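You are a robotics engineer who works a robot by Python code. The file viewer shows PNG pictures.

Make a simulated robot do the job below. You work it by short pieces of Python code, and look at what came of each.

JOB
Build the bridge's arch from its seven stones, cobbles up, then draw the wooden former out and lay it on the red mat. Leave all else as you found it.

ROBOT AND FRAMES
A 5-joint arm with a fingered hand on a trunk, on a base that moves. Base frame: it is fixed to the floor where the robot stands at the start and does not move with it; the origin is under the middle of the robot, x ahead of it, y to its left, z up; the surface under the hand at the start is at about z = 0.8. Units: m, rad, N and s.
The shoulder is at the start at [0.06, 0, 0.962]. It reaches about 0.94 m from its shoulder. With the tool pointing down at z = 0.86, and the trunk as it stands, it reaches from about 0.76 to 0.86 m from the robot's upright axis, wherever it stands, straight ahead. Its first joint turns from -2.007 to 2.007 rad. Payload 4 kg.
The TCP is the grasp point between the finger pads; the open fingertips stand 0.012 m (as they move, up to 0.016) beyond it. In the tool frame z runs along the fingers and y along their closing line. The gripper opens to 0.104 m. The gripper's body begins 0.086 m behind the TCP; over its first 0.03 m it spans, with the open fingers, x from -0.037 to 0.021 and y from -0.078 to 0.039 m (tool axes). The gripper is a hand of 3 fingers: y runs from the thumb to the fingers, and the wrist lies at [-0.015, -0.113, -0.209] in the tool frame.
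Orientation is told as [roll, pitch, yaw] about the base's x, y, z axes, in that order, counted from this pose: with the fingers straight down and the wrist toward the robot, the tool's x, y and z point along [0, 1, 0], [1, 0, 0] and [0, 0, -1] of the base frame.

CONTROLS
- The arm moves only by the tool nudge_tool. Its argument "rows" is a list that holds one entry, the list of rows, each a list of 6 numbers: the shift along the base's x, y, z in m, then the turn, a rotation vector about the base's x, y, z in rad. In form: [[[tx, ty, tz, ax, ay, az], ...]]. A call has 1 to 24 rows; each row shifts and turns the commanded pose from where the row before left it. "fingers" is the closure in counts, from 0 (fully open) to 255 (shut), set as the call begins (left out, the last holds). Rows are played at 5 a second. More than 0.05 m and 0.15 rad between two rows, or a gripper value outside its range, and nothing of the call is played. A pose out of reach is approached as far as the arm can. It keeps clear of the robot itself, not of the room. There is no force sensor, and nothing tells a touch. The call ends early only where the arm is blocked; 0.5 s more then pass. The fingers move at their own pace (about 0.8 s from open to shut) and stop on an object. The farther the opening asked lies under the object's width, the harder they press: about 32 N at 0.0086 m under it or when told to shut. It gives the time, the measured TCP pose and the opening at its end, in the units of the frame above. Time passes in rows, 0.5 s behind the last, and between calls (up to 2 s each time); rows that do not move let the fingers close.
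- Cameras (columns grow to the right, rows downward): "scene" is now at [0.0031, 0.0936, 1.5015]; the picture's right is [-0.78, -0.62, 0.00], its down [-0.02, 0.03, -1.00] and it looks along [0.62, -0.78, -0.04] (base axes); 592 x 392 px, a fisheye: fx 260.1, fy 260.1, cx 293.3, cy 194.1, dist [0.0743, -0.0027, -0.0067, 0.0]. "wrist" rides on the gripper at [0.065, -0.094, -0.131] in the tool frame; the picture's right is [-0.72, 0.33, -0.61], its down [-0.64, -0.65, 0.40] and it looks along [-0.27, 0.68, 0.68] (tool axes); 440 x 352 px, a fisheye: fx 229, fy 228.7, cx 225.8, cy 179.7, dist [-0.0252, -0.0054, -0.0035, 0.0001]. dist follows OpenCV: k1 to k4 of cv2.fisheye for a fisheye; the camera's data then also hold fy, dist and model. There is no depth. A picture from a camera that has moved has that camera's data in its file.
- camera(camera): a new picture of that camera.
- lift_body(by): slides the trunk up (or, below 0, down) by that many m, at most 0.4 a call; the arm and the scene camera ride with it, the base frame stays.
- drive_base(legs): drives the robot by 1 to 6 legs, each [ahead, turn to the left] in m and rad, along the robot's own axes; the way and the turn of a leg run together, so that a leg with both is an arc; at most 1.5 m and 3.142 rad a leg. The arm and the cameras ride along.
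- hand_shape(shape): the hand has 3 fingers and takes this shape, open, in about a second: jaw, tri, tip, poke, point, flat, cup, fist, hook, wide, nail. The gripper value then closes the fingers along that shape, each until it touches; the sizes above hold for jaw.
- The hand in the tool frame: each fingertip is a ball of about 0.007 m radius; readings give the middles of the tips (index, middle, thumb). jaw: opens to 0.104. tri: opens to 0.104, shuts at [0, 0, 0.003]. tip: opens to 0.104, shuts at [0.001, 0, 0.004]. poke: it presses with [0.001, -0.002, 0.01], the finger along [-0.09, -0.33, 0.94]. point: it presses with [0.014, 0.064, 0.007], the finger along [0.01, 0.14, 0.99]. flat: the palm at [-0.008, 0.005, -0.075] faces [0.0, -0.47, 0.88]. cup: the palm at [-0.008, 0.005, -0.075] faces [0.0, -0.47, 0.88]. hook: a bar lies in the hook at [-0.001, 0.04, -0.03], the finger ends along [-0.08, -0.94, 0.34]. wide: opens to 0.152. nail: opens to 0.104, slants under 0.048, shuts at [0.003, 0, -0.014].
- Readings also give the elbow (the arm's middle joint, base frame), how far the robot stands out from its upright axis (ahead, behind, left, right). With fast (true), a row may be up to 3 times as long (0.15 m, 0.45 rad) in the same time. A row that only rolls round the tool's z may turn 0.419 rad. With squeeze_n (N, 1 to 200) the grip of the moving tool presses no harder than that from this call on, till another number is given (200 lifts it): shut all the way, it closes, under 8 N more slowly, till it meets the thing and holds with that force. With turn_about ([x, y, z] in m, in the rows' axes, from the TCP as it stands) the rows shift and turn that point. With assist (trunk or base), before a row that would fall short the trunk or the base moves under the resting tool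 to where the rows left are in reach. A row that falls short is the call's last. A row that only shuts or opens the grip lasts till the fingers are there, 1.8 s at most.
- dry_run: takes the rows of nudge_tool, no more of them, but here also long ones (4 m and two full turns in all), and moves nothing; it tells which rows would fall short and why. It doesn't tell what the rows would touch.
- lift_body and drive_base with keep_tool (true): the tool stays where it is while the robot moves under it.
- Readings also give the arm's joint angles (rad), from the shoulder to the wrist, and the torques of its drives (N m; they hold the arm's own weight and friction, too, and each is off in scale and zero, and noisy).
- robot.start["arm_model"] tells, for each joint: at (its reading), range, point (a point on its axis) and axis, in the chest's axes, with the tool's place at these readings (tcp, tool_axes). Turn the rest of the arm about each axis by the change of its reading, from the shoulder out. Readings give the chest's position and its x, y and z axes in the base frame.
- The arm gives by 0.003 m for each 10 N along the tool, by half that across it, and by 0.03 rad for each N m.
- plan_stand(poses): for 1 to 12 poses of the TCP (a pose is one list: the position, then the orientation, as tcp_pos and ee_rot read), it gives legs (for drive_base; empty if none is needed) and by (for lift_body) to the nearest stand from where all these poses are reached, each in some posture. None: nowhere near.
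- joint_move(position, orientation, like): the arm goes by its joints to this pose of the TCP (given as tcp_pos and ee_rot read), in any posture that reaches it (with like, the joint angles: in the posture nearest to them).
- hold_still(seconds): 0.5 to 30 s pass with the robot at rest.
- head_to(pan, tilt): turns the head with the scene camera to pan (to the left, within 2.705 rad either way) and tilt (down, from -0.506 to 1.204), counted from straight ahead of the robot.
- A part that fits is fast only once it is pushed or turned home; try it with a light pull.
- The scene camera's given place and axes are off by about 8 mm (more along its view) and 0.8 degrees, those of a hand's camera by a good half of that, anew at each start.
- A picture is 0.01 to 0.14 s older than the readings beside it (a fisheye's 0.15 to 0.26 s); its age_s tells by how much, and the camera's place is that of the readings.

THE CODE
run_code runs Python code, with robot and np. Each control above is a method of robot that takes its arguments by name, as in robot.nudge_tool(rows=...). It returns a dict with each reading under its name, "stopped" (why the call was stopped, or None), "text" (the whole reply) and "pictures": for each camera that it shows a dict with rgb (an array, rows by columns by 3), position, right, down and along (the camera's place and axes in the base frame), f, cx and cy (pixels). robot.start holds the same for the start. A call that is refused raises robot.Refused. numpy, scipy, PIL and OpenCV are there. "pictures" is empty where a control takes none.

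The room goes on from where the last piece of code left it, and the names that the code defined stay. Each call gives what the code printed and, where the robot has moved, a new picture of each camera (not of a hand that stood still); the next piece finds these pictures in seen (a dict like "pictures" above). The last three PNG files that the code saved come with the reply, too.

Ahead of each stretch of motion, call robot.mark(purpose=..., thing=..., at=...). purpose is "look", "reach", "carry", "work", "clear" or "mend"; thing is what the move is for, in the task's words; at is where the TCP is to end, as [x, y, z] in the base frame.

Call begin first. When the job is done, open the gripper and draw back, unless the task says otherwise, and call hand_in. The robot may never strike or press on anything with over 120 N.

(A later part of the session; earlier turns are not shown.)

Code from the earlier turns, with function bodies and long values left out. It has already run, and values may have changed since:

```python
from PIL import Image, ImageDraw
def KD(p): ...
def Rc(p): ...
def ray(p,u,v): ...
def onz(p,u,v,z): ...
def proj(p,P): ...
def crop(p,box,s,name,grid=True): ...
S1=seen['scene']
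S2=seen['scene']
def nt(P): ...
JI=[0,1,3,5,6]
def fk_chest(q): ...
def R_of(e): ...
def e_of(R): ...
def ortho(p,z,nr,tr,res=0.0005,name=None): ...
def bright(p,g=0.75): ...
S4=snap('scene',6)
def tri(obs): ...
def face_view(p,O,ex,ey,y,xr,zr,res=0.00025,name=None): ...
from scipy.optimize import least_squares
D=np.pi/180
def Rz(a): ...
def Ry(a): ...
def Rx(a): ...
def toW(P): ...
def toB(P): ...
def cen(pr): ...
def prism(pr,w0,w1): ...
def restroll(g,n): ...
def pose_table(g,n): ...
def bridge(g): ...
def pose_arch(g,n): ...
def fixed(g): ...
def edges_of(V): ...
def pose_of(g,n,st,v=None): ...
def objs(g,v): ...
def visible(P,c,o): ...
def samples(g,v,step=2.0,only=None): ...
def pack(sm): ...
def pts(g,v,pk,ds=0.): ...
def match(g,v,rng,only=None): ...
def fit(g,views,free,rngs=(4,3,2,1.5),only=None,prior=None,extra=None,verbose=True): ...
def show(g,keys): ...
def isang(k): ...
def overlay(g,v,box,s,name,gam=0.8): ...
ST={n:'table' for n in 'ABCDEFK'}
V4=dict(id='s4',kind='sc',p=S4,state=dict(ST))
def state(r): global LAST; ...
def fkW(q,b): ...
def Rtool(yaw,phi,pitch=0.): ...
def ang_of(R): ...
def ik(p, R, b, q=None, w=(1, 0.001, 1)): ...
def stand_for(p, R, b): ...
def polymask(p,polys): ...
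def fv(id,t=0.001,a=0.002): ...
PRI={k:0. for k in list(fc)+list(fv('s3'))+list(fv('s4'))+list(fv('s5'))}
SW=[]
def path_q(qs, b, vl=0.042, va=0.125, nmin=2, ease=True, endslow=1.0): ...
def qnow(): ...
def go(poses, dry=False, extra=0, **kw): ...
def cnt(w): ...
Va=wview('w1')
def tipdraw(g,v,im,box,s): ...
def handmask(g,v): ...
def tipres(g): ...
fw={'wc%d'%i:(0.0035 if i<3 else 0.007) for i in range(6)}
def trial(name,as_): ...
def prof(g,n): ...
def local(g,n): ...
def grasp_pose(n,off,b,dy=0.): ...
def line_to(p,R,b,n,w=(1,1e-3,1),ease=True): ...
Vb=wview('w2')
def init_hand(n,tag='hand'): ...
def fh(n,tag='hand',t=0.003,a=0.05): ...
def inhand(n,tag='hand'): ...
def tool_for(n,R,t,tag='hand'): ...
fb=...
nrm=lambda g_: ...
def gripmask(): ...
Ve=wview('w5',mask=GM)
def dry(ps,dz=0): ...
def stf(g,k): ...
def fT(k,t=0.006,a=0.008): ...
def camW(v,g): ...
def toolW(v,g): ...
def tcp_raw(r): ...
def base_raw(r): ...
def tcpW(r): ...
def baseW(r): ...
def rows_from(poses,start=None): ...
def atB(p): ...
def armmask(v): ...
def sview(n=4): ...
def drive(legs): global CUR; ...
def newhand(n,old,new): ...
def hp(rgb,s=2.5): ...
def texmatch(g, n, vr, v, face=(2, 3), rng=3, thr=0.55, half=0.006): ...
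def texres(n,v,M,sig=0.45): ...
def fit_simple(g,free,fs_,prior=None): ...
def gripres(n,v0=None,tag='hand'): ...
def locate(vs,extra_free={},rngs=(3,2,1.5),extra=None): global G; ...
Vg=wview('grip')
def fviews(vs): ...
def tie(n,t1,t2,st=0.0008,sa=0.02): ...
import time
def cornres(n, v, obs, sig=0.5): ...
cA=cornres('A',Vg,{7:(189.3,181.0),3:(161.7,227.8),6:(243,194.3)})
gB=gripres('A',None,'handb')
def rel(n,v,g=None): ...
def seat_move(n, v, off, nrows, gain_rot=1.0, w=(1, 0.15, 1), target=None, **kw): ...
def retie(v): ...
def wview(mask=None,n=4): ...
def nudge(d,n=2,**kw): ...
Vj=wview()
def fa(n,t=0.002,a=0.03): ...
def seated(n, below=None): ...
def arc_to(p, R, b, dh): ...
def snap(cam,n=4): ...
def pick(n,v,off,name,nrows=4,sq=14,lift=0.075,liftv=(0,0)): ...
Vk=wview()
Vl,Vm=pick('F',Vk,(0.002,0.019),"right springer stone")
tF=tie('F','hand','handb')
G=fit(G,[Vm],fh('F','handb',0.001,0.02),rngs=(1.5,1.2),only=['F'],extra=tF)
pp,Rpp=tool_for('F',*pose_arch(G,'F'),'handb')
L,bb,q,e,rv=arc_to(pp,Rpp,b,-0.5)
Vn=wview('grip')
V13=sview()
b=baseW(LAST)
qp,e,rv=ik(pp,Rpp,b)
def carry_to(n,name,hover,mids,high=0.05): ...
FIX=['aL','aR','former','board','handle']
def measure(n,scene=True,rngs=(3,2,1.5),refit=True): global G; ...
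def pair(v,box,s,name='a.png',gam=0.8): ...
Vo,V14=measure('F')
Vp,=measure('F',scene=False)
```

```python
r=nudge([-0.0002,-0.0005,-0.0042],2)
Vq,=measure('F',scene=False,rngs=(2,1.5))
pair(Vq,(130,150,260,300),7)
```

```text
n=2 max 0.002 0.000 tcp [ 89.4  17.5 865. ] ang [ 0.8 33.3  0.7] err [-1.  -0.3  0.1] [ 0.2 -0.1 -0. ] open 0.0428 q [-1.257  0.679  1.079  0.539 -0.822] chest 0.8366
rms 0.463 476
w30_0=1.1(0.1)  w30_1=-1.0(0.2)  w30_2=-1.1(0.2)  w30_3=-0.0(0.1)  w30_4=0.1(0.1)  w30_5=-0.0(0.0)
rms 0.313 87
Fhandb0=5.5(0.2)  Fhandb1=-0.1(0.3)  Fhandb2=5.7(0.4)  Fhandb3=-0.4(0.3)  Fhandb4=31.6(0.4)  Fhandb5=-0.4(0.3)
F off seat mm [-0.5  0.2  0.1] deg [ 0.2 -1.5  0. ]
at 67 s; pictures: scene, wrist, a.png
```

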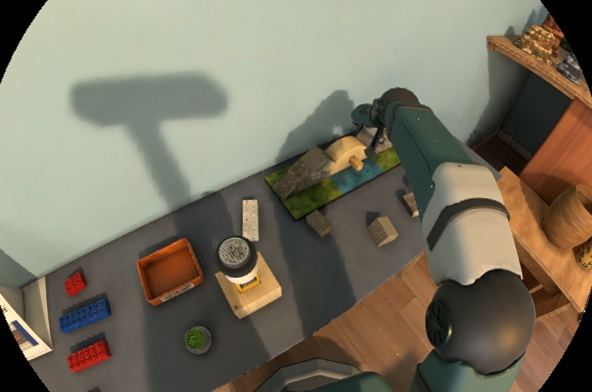

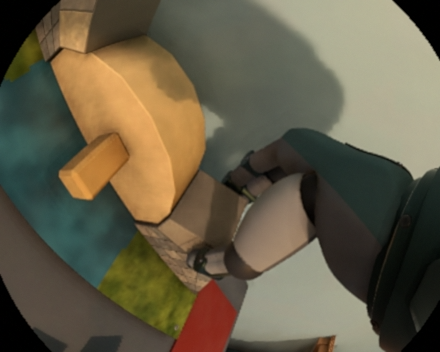

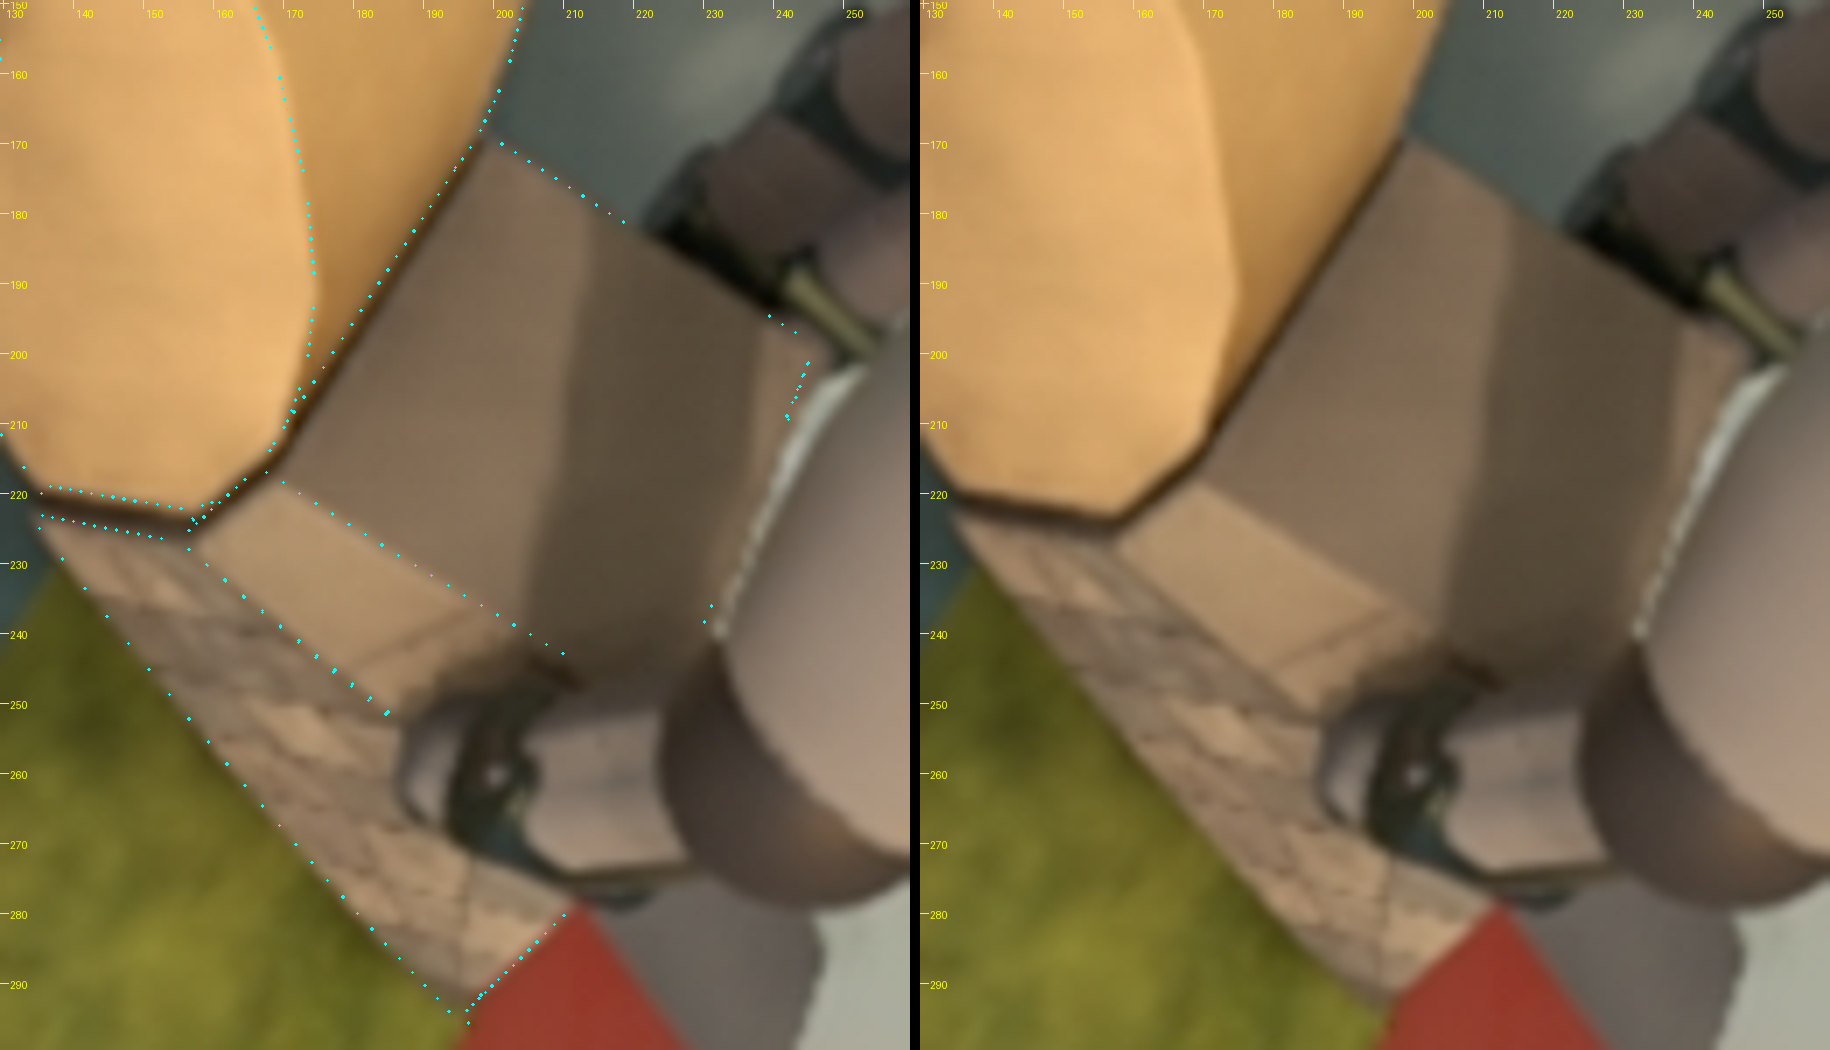

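```python
def release_to(n,name,nxt,nname,off,mids,back=0.05,hover=0.045,w=0.064):
    b=baseW(LAST); p0,R0=fkW(qnow(),b)
    q1,_,_=ik(p0-R0[:,2]*0.022,R0,b,qnow()); q2,_,_=ik(p0-R0[:,2]*back,R0,b,q1)
    robot.mark(purpose="clear", thing=name, at=atB(p0-R0[:,2]*back))
    r=state(robot.nudge_tool(rows=[[[0.]*6]],fingers=cnt(w))); ST[n]='arch'
    go(line_to(p0-R0[:,2]*back,R0,b,3,ease=False))
    v=wview()
    if nxt is None: return v
    qg,(Pg,Rg)=grasp_pose(nxt,off,b); print(Pg,ang_of(Rg)/D)
    q4,_,_=ik(Pg-Rg[:,2]*(hover+0.035),Rg,b,qg); q5,_,_=ik(Pg-Rg[:,2]*hover,Rg,b,qg); q0_=qnow(); qs=[q0_]
    for P,f_ in mids:
        qg_=q0_*(1-f_)+q4*f_; q_,_,_=ik(np.array(P),fkW(qg_,b)[1],b,qg_,w=(1,1,1)); qs.append(q_)
    ps=path_q(qs+[q4,q5],b,vl=0.04,va=0.12); txt=dry(ps+[(Pg,Rg)]); print(txt)
    if 'every row' in txt:
        robot.mark(purpose="reach", thing=nname, at=atB(Pg)); go(ps)
    return v
Vr=release_to('F',"right springer stone",'C',"left second stone",(-0.002,0.017),[((0.02,-0.06,0.925),0.35)])
Vs=wview(); V15=sview()
G=fit(G,[Vr,Vs,V15],{**fviews([Vr,Vs,V15]),**fa('F'),**fa('A'),'fx':0.001,'Cx':.001,'Cy':.001,'Cyaw':.01},rngs=(3,2,1.5),prior=PRI,extra=lambda g:np.r_[seated('F')(g),seated('A')(g)]); show(G,list(fa('F'))+list(fa('A'))+['fx','Cx','Cy','Cyaw']); show(G,fviews([Vr,Vs]))
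overlay(G,Vr,(0,0,260,330),4,'a.png'); overlay(G,Vs,(100,60,330,330),4,'b.png')
```

```text
n=3 max 0.018 0.013 tcp [ 60.8  17.9 909.5] ang [ 1.5 31.3  0.3] err [1.1 0.5 2.1] [-0.2 -0.2  0.3] open 0.0641 q [-1.288  0.623  1.04   0.654 -0.787] chest 0.8365
[-0.05670145 -0.19687229  0.81397516] [-1.23552307e+01  1.93368004e+01  5.54146219e-06]
every row is in reach
n=10 max 0.035 0.050 tcp [ -71.9 -194.8  856.2] ang [-12.5  18.    0.1] err [-0.7 -1.1 -0.2] [ 0.1 -0.  -0.1] open 0.0641 q [-1.257 -0.04   2.054  0.419 -0.492] chest 0.8365
rms 0.452 1669
Fa0=-1.2(0.2)  Fa1=0.1(0.2)  Fa2=-0.6(0.1)  Fa3=-0.0(0.3)  Fa4=-0.1(0.2)  Fa5=0.1(0.4)  Aa0=0.8(0.2)  Aa1=-0.9(0.2)  Aa2=-0.4(0.1)  Aa3=-1.1(0.2)  Aa4=-0.1(0.2)  Aa5=-1.7(0.3)  fx=-0.9(0.2)  Cx=-54.6(0.3)  Cy=-197.2(0.2)  Cyaw=-12.1(0.3)
w31_0=0.9(0.4)  w31_1=-2.8(0.3)  w31_2=0.3(0.3)  w31_3=-0.1(0.1)  w31_4=0.1(0.1)  w31_5=0.1(0.1)  w32_0=-1.5(0.3)  w32_1=-1.1(0.3)  w32_2=2.7(0.4)  w32_3=0.0(0.1)  w32_4=0.2(0.1)  w32_5=-0.0(0.1)
at 71 s; pictures: scene, wrist, a.png, b.png
```

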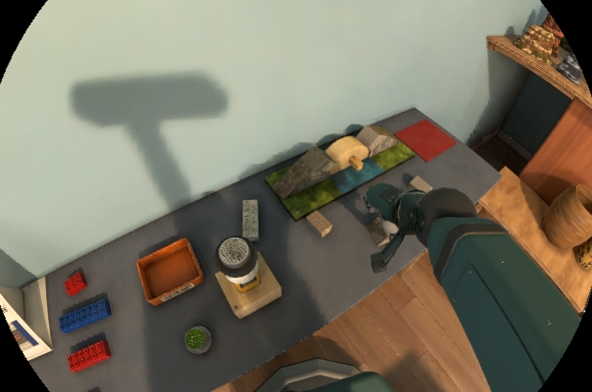

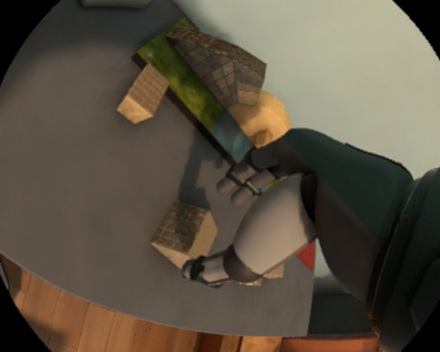

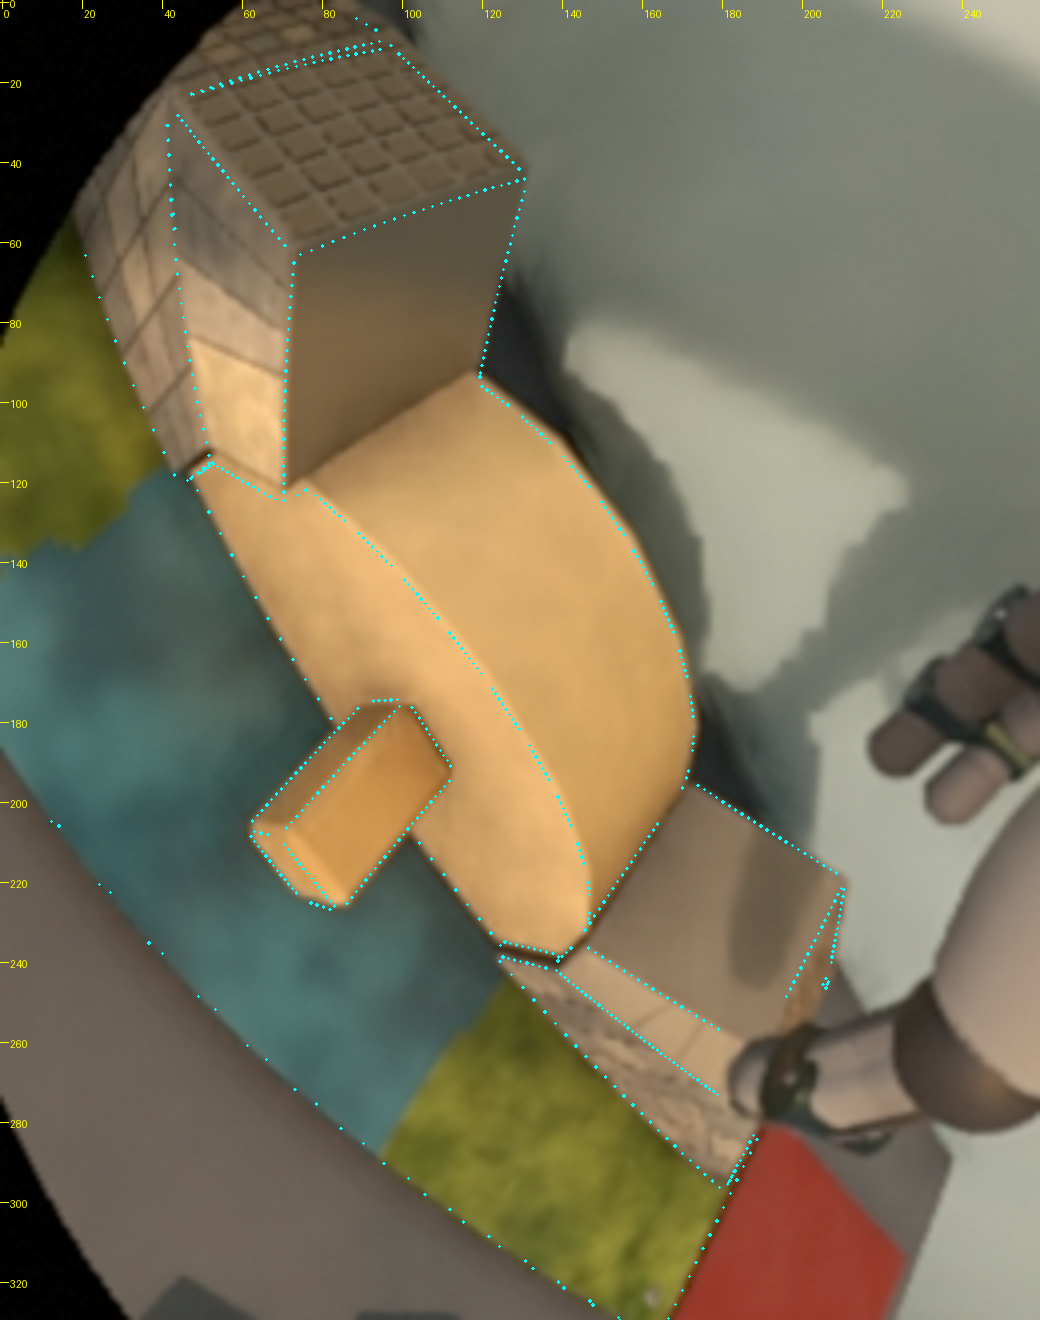

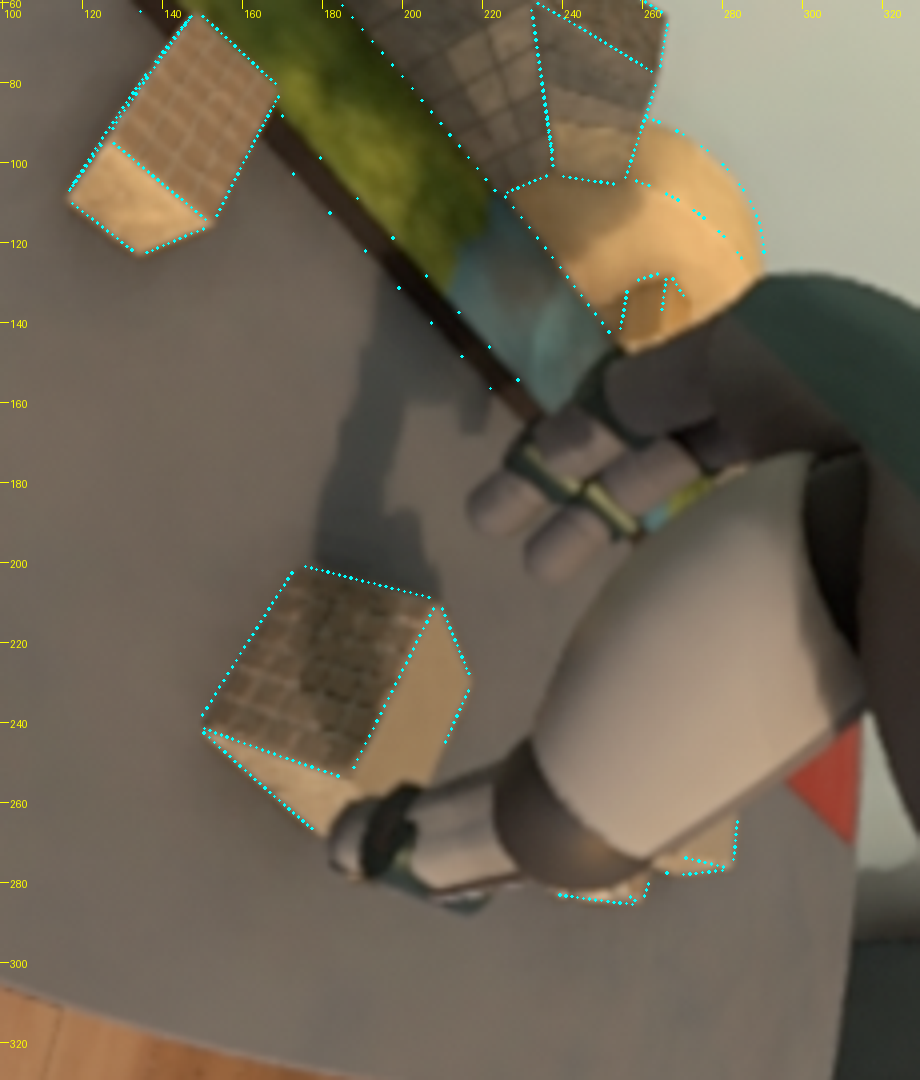

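```python
Vt,Vu=pick('C',Vs,(-0.002,0.017),"left second stone")
def fit_hand(n,v1,v2):
    global G
    G=fit(G,[v1],{**fh(n,t=0.002,a=0.03),**fviews([v1])},rngs=(3,2,1.5),prior=PRI,extra=gripres(n,v1)); show(G,fh(n))
    newhand(n,'hand','handb'); v2['state'][n]='handb'
    G=fit(G,[v2],fh(n,'handb',0.001,0.02),rngs=(1.5,1.2),only=[n],extra=tie(n,'hand','handb')); show(G,fh(n,'handb'))
    big=Image.new('RGB',(1800,1080)); box=(155,165,255,285)
    big.paste(overlay(G,v1,box,9,'a.png',0.7),(0,0)); big.paste(overlay(G,v2,box,9,'a.png',0.7),(900,0)); big.save('a.png')
fit_hand('C',Vt,Vu)
def cw(p,stand): return camW(dict(id='x',kind='sc',p=p,stand=stand),G)
print('leg',onz(cw(SW[0],1),228,367.5,0),onz(cw(SW[0],1),232,367,0),onz(cw(S2,1),181,213,0),onz(cw(S1,1),347,274,0),onz(cw(S4,0),381,322,0))
print('bench',tri([(cw(SW[0],1),214,264.5),(cw(S2,1),163,131),(cw(S1,1),376.5,202)]),tri([(cw(SW[0],1),355.5,251),(cw(S2,1),270,118),(cw(S1,1),478,245)]))
def legs_to(b,tgt):
    def end(x):
        c=b.copy()
        for L,dh in ((x[0]/2,x[1]),(x[0]/2,x[2])):
            ch=L*np.sinc(dh/2/np.pi); c=c+np.array([ch*np.cos(c[2]+dh/2),ch*np.sin(c[2]+dh/2),dh,0])
        return c
    d=np.array(tgt[:2])-b[:2]; x=least_squares(lambda x:(end(x)-tgt)[:3],[d@[np.cos(b[2]),np.sin(b[2])],0,0]).x
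    return [[x[0]/2,x[1]],[x[0]/2,x[2]]]
def stand_at(p,R,y,h,z):
    x=0.
    for _ in range(10):
        d,bb,q,e,rv=stand_for(p,R,np.array([x,y,h,z])); x+=d*0.8
    bb=np.array([x,y,h,z]); q,e,rv=ik(p,R,bb); return bb,q,e,rv
pp,Rpp=tool_for('C',*pose_arch(G,'C'),'handb'); print(pp,ang_of(Rpp)/D); b=baseW(LAST)
for y,h in ((-0.59,0.4),(-0.575,0.4)):
    bb,q,e,rv=stand_at(pp,Rpp,y,h,b[3]); print(bb,q[JI].round(2),e,rv.round(3),legs_to(b,bb))
    q,(P_,R_)=grasp_pose('E',(0,0.018),bb); print('   E pick',ang_of(R_)/D,q[JI].round(2))
```

```text
n=4 max 0.015 0.009 tcp [ -56.3 -196.4  813.6] ang [-12.2  19.5   0.2] err [-0.3 -0.4  1. ] [ 0.2  0.  -0. ] open 0.0579 q [-1.232  0.024  2.115  0.281 -0.532] chest 0.8366
open 0.0488 [[0.0045, 0.0301, 0.0041], [-0.0116, 0.0315, 0.0025], [-0.0001, -0.033, 0.0033]]
Chand0=-2.7(0.0)  Chand1=-1.5(0.0)  Chand2=4.2(0.0)  Chand3=-0.2(0.0)  Chand4=-25.0(0.0)  Chand5=0.2(0.0)
n=5 max 0.018 0.001 tcp [ -56.3 -195.3  887.7] ang [-12.1  19.5  -0. ] err [ 1.5  0.7 -1.3] [-0.2  0.2 -0.1] open 0.0433 q [-1.234 -0.052  1.977  0.497 -0.532] chest 0.8365
rms 0.542 570
Chand0=-1.5(0.2)  Chand1=0.7(0.3)  Chand2=4.3(0.4)  Chand3=-0.1(0.6)  Chand4=-25.4(0.6)  Chand5=0.4(0.4)
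rms 0.36 106
Chandb0=-1.5(0.2)  Chandb1=1.1(0.3)  Chandb2=4.3(0.4)  Chandb3=-1.1(0.5)  Chandb4=-25.5(0.6)  Chandb5=0.3(0.4)
leg [ 3.64975595e-01 -2.39918580e-01  2.22044605e-16] [ 0.36680678 -0.26101568  0.        ] [ 0.34174056 -0.23878289  0.        ] [ 0.36820622 -0.23366827  0.        ] [ 0.36661992 -0.24111059  0.        ]
bench [ 0.60109322 -0.23974     0.52260905] [ 0.62900373 -0.93376836  0.51209664]
[-0.05308361  0.01447662  0.87792814] [  0.41063719 -25.55142462   1.06861441]
[ 0.2556583 -0.59       0.4        0.8365   ] [-1.68  0.45  1.41  0.5   0.66] 2.161329327791043e-13 [ 0.  0. -0.] [[np.float64(0.3386796679099849), np.float64(0.18654533366446008)], [np.float64(0.3386796679099849), np.float64(0.50082475369476)]]
   E pick [ 4.87792590e+00 -1.33244775e+01 -1.00359046e-05] [-1.55 -0.1   2.25  0.31  0.37]
[ 0.24725729 -0.575       0.4         0.8365    ] [-1.68  0.4   1.49  0.47  0.66] 2.4161754576988295e-13 [ 0.  0. -0.] [[np.float64(0.3341337271430481), np.float64(0.2313119617347203)], [np.float64(0.3341337271430481), np.float64(0.45605812562449977)]]
   E pick [ 4.87792565e+00 -1.30958452e+01 -9.81317837e-06] [-1.55 -0.15  2.29  0.31  0.37]
at 75 s; pictures: scene, wrist, a.png
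```

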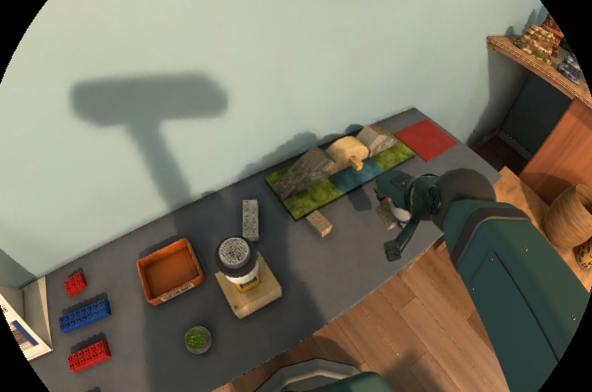

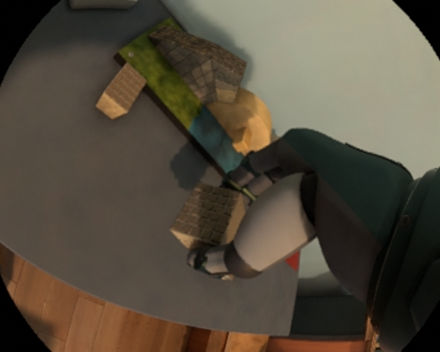

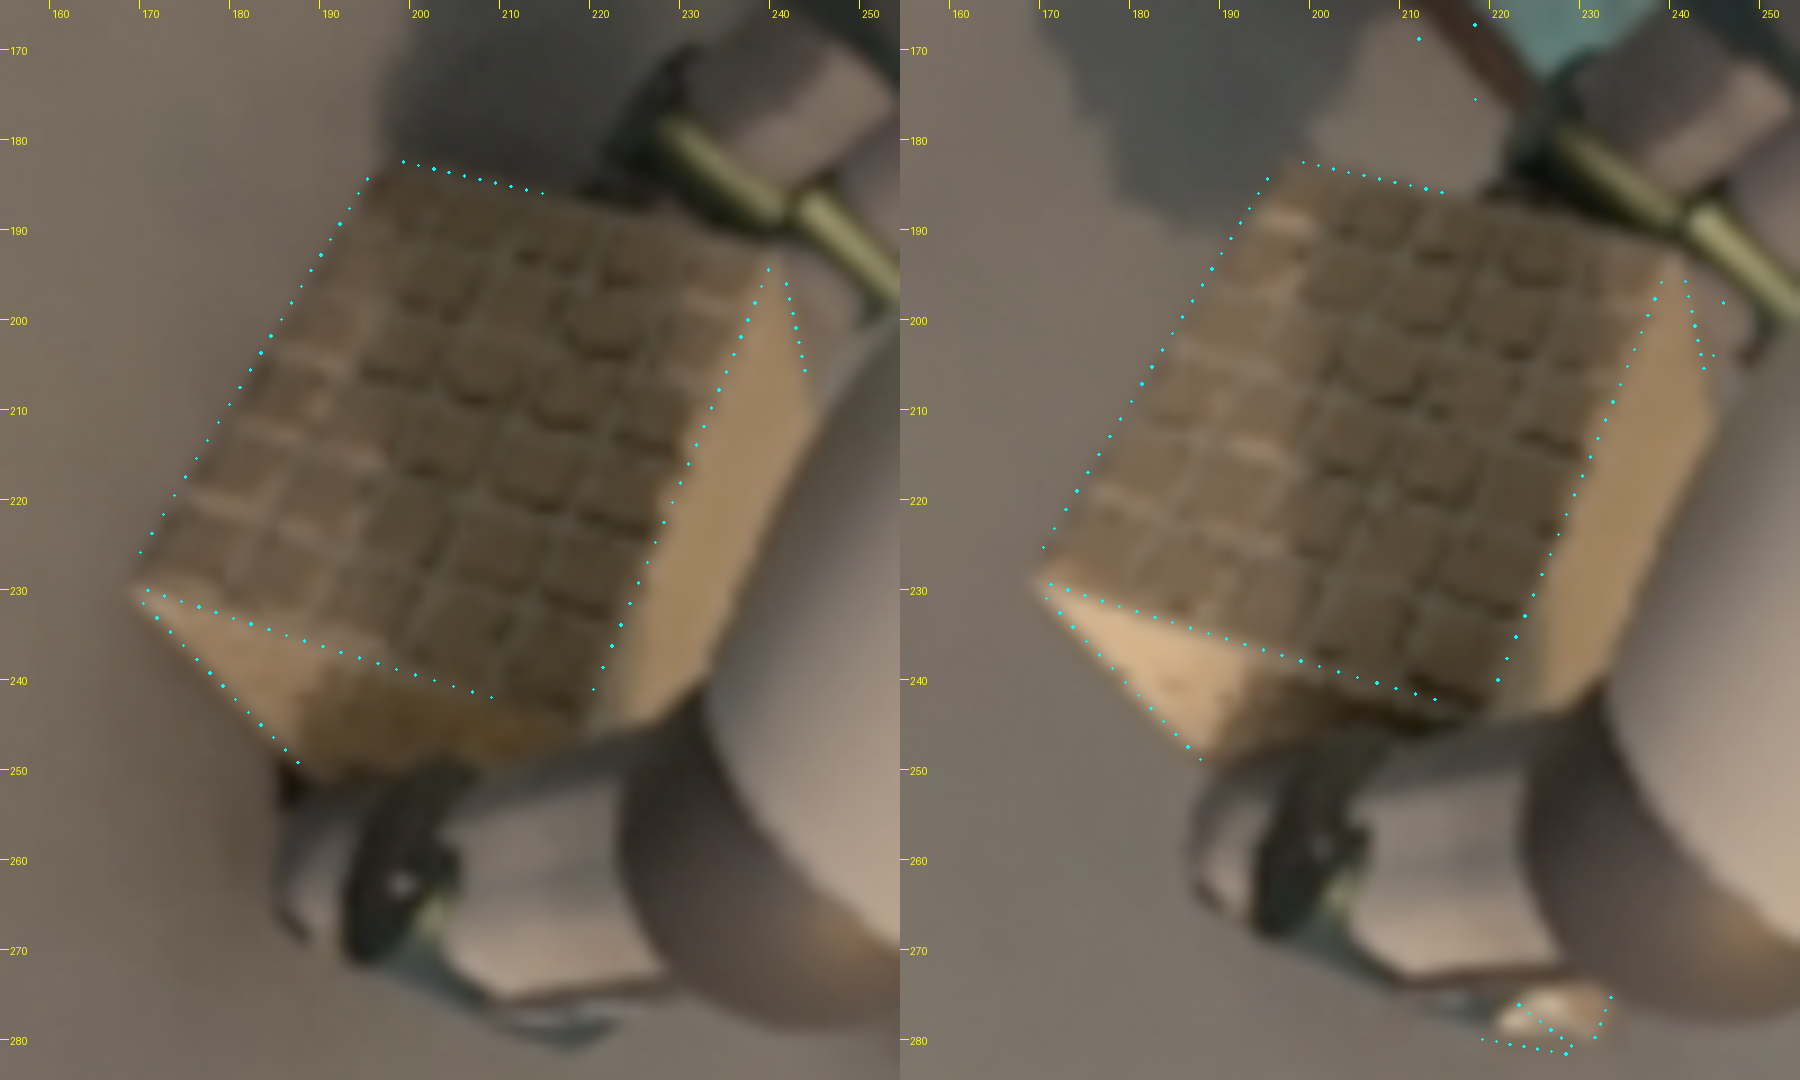

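```python
bb,q,e,rv=stand_at(pp,Rpp,-0.592,0.39,b[3]); lg=legs_to(b,bb); print(bb,lg)
robot.mark(purpose="carry", thing="left second stone", at=atB(pp))
r=drive(lg)
Vv=wview('grip'); V16=sview(); locate([Vv,V16],rngs=(5,3,2,1.5))
b=baseW(LAST); qp,e,rv=ik(pp,Rpp,b); print(b,qp,e,rv/D)
overlay(G,V16,(150,130,450,330),5,'a.png')
```

```text
[ 0.25685775 -0.592       0.39        0.8365    ] [[np.float64(0.33910508530990685), np.float64(0.1855277357061596)], [np.float64(0.33910508530990685), np.float64(0.4918423516530605)]]
stand 5 [ 0.2616 -0.5893  0.3926  0.837 ] None open 0.0432
rms 0.474 1092
T5x=-2.3(0.9)  T5y=0.6(0.7)  T5yaw=-0.3(0.1)
[ 0.25927423 -0.59166538  0.38625936  0.837     ] [-1.698463    0.46538318  0.          1.39602889  0.          0.49756761
  0.66410912] 6.334369387141123e-12 [ 2.00169365e-07  2.08165164e-01 -1.49680897e-07]
at 79 s; pictures: scene, wrist, a.png
```

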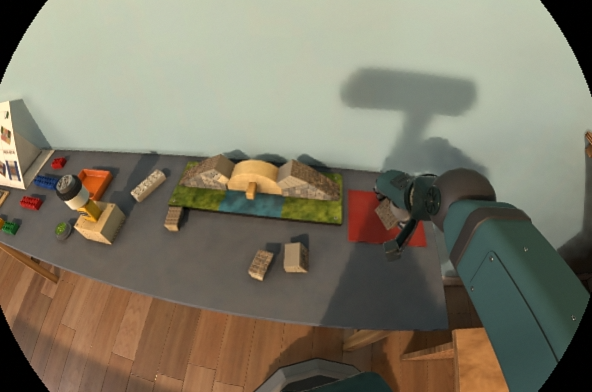

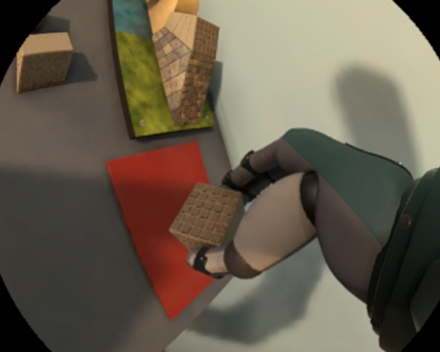

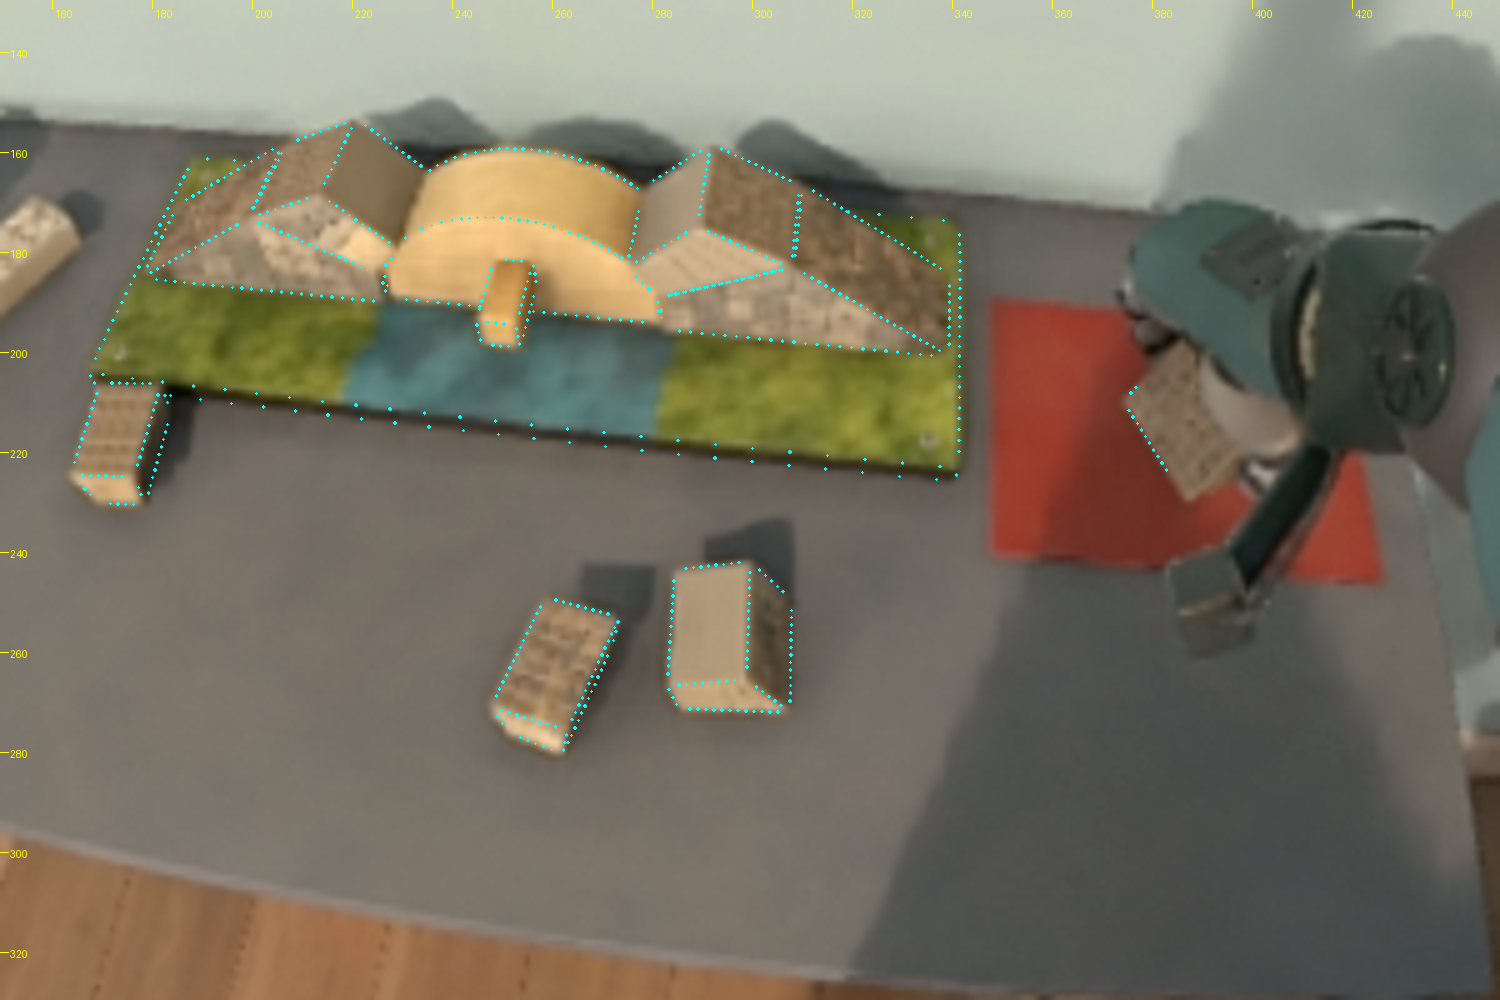

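```python
_fixed=fixed
def fixed(g):
    o=_fixed(g); R,t=bridge(g); aa=g['th']*np.arange(-7,8,2)/7; xs=g['Rf']*np.sin(aa)
    pr=np.vstack([[xs[0],0],np.c_[xs,g['zc']+g.get('fz',0.)+g['Rf']*np.cos(aa)],[xs[-1],0]])
    o['former']=prism(pr,-g['Wf']/2,g['Wf']/2)@(R@Rz(g['fyaw'])).T+t+R@np.array([g['fx'],g['fy'],0])
    return o
G['fz']=0.
for v in (Vp,Vq,Vo): v['state']['F']='handb'
GV=[V4,V16,Va,Vb,Ve,Vg,Vj,Vk,Vo,Vr,Vs,Vv]
fb2={k:v for k,v in fb.items() if k!='xf'}; fb2.update(fz=0.001,fyaw=0.01)
fs2={n+k:(0.003 if k!='yaw' else 0.03) for n in 'ACDEFK' for k in ('x','y','yaw')}
t0=time.time()
G2=fit(G,GV,{**fs2,**fb2,**fw,**fviews(GV),**fa('A'),**fa('F'),**fT(0),**fT(2),**fT(3),**fT(4),**fT(5),'zt':.003,**fh('F','handb',0.001,0.02),**fh('A','handb',0.001,0.02),**fh('C','handb',0.001,0.02)},rngs=(1.5,1.2),prior=PRI,extra=lambda g:np.r_[tipres(g),seated('F')(g),seated('A')(g),cA(g),gB(g)])
print(time.time()-t0)
show(G2,list(fb2)+['zt']); show(G2,fs2); show(G2,fw); show(G2,list(fa('A'))+list(fa('F'))); show(G2,{**fT(3),**fT(4),**fT(5)}); show(G2,fh('C','handb'))
overlay(G2,Vr,(20,0,240,300),5,'a.png')
```

```text
rms 0.354 7504
176.92396306991577
bx=3.2(0.8)  by=16.9(0.8)  byaw=0.4(0.1)  R=74.7(0.2)  zc=-9.2(0.4)  th=63.6(0.2)  L0=65.3(0.2)  L1=44.1(0.1)  L2=31.9(0.2)  L3=25.0(0.2)  W=50.2(0.1)  Wa=50.3(0.2)  xe=200.7(0.4)  he=0.9(0.3)  Rf=74.0(0.2)  Wf=43.2(0.2)  fx=-0.6(0.1)  fy=-0.4(0.1)  bw=205.8(0.4)  bf=-85.2(0.2)  bb=61.0(0.3)  hw=9.0(0.1)  hz0=20.5(0.3)  hz1=37.0(0.2)  hl=36.5(0.1)  hb=11.5(0.2)  fz=0.8(0.3)  fyaw=-0.1(0.1)  zt=796.5(0.5)
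Ax=-186.3(0.6)  Ay=-178.2(0.7)  Ayaw=3.0(0.3)  Cx=-54.5(0.7)  Cy=-196.9(0.7)  Cyaw=-12.3(0.3)  Dx=56.7(0.8)  Dy=-184.9(0.8)  Dyaw=-13.7(0.4)  Ex=119.1(0.8)  Ey=-159.6(0.9)  Eyaw=4.8(0.3)  Fx=214.2(0.9)  Fy=-152.9(1.0)  Fyaw=-3.7(0.3)  Kx=-165.2(0.7)  Ky=-106.2(0.7)  Kyaw=7.0(0.3)
wc0=4.8(0.2)  wc1=1.5(0.3)  wc2=-0.8(0.4)  wc3=0.4(0.1)  wc4=-0.1(0.1)  wc5=-0.1(0.1)
Aa0=0.2(0.1)  Aa1=-0.8(0.1)  Aa2=-0.2(0.1)  Aa3=-0.7(0.2)  Aa4=0.0(0.2)  Aa5=-1.2(0.2)  Fa0=0.2(0.2)  Fa1=-0.1(0.2)  Fa2=0.1(0.1)  Fa3=-0.6(0.2)  Fa4=0.1(0.2)  Fa5=0.7(0.3)
T3x=-3.3(1.3)  T3y=2.1(1.0)  T3yaw=-0.2(0.1)  T4x=-2.5(1.3)  T4y=0.8(1.1)  T4yaw=-0.1(0.1)  T5x=-1.5(1.5)  T5y=0.6(1.3)  T5yaw=-0.3(0.1)
Chandb0=-1.2(0.2)  Chandb1=0.7(0.4)  Chandb2=3.9(0.6)  Chandb3=-1.6(0.5)  Chandb4=-24.1(0.7)  Chandb5=0.5(0.4)
at 79 s; pictures: a.png
```

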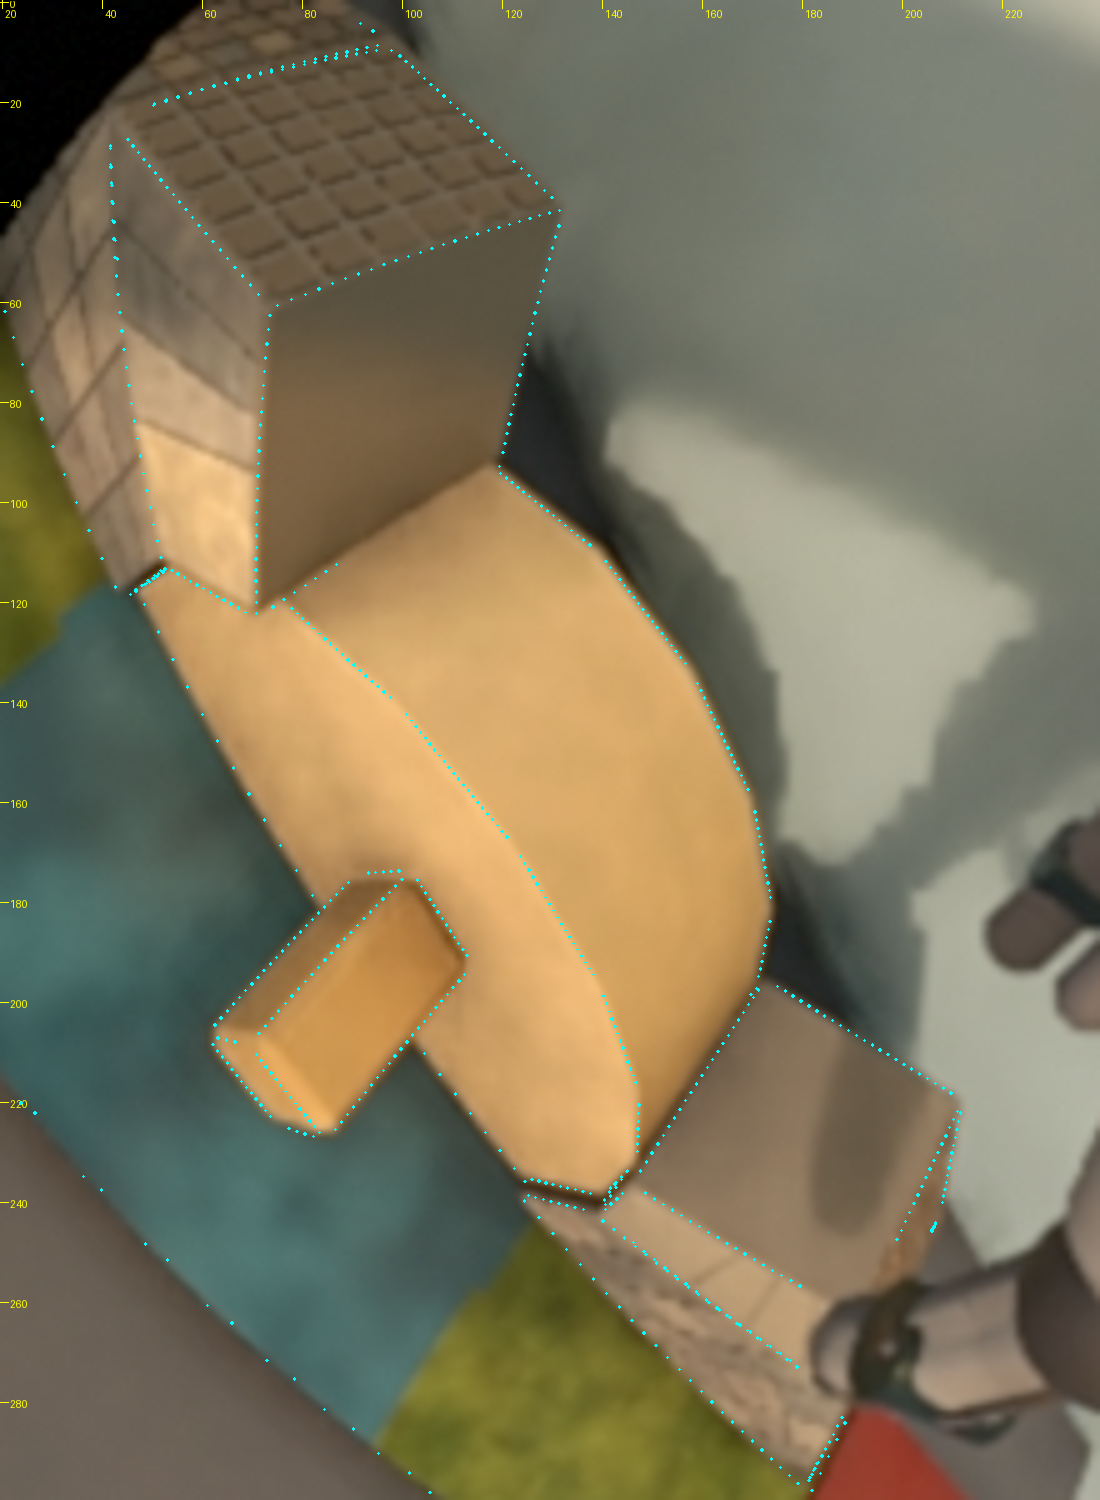

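```python
G=G2
r=carry_to('C',"left second stone",[-0.001,0,0.018],[((0.10,-0.065,0.945),0.55)],high=0.05)
Vw,V17=measure('C')
pair(Vw,(130,150,280,330),6); pair(V17,(190,130,270,195),11,'b.png')
```

```text
left over [ 0.   2.3 -0. ] [-1.7   0.46  1.41  0.48  0.67]
every row is in reach
n=14 max 0.034 0.091 tcp [-53.7  17.3 896.5] ang [  0.4 -26.7   1.7] err [0.2 1.5 0.8] [0.1 0.2 0. ] open 0.043 q [-1.702  0.457  1.361  0.527  0.675] chest 0.837
rms 0.43 727
w38_0=-2.5(0.3)  w38_1=-0.1(0.3)  w38_2=0.7(0.2)  w38_3=-0.1(0.1)  w38_4=0.0(0.1)  w38_5=0.3(0.0)
rms 0.29 100
Chandb0=-1.0(0.2)  Chandb1=0.1(0.2)  Chandb2=4.0(0.3)  Chandb3=-1.8(0.3)  Chandb4=-23.8(0.4)  Chandb5=0.3(0.3)
C off seat mm [-2.5 -0.2 19.3] deg [-0.3  2.7  0.2]
at 83 s; pictures: scene, wrist, a.png, b.png
```

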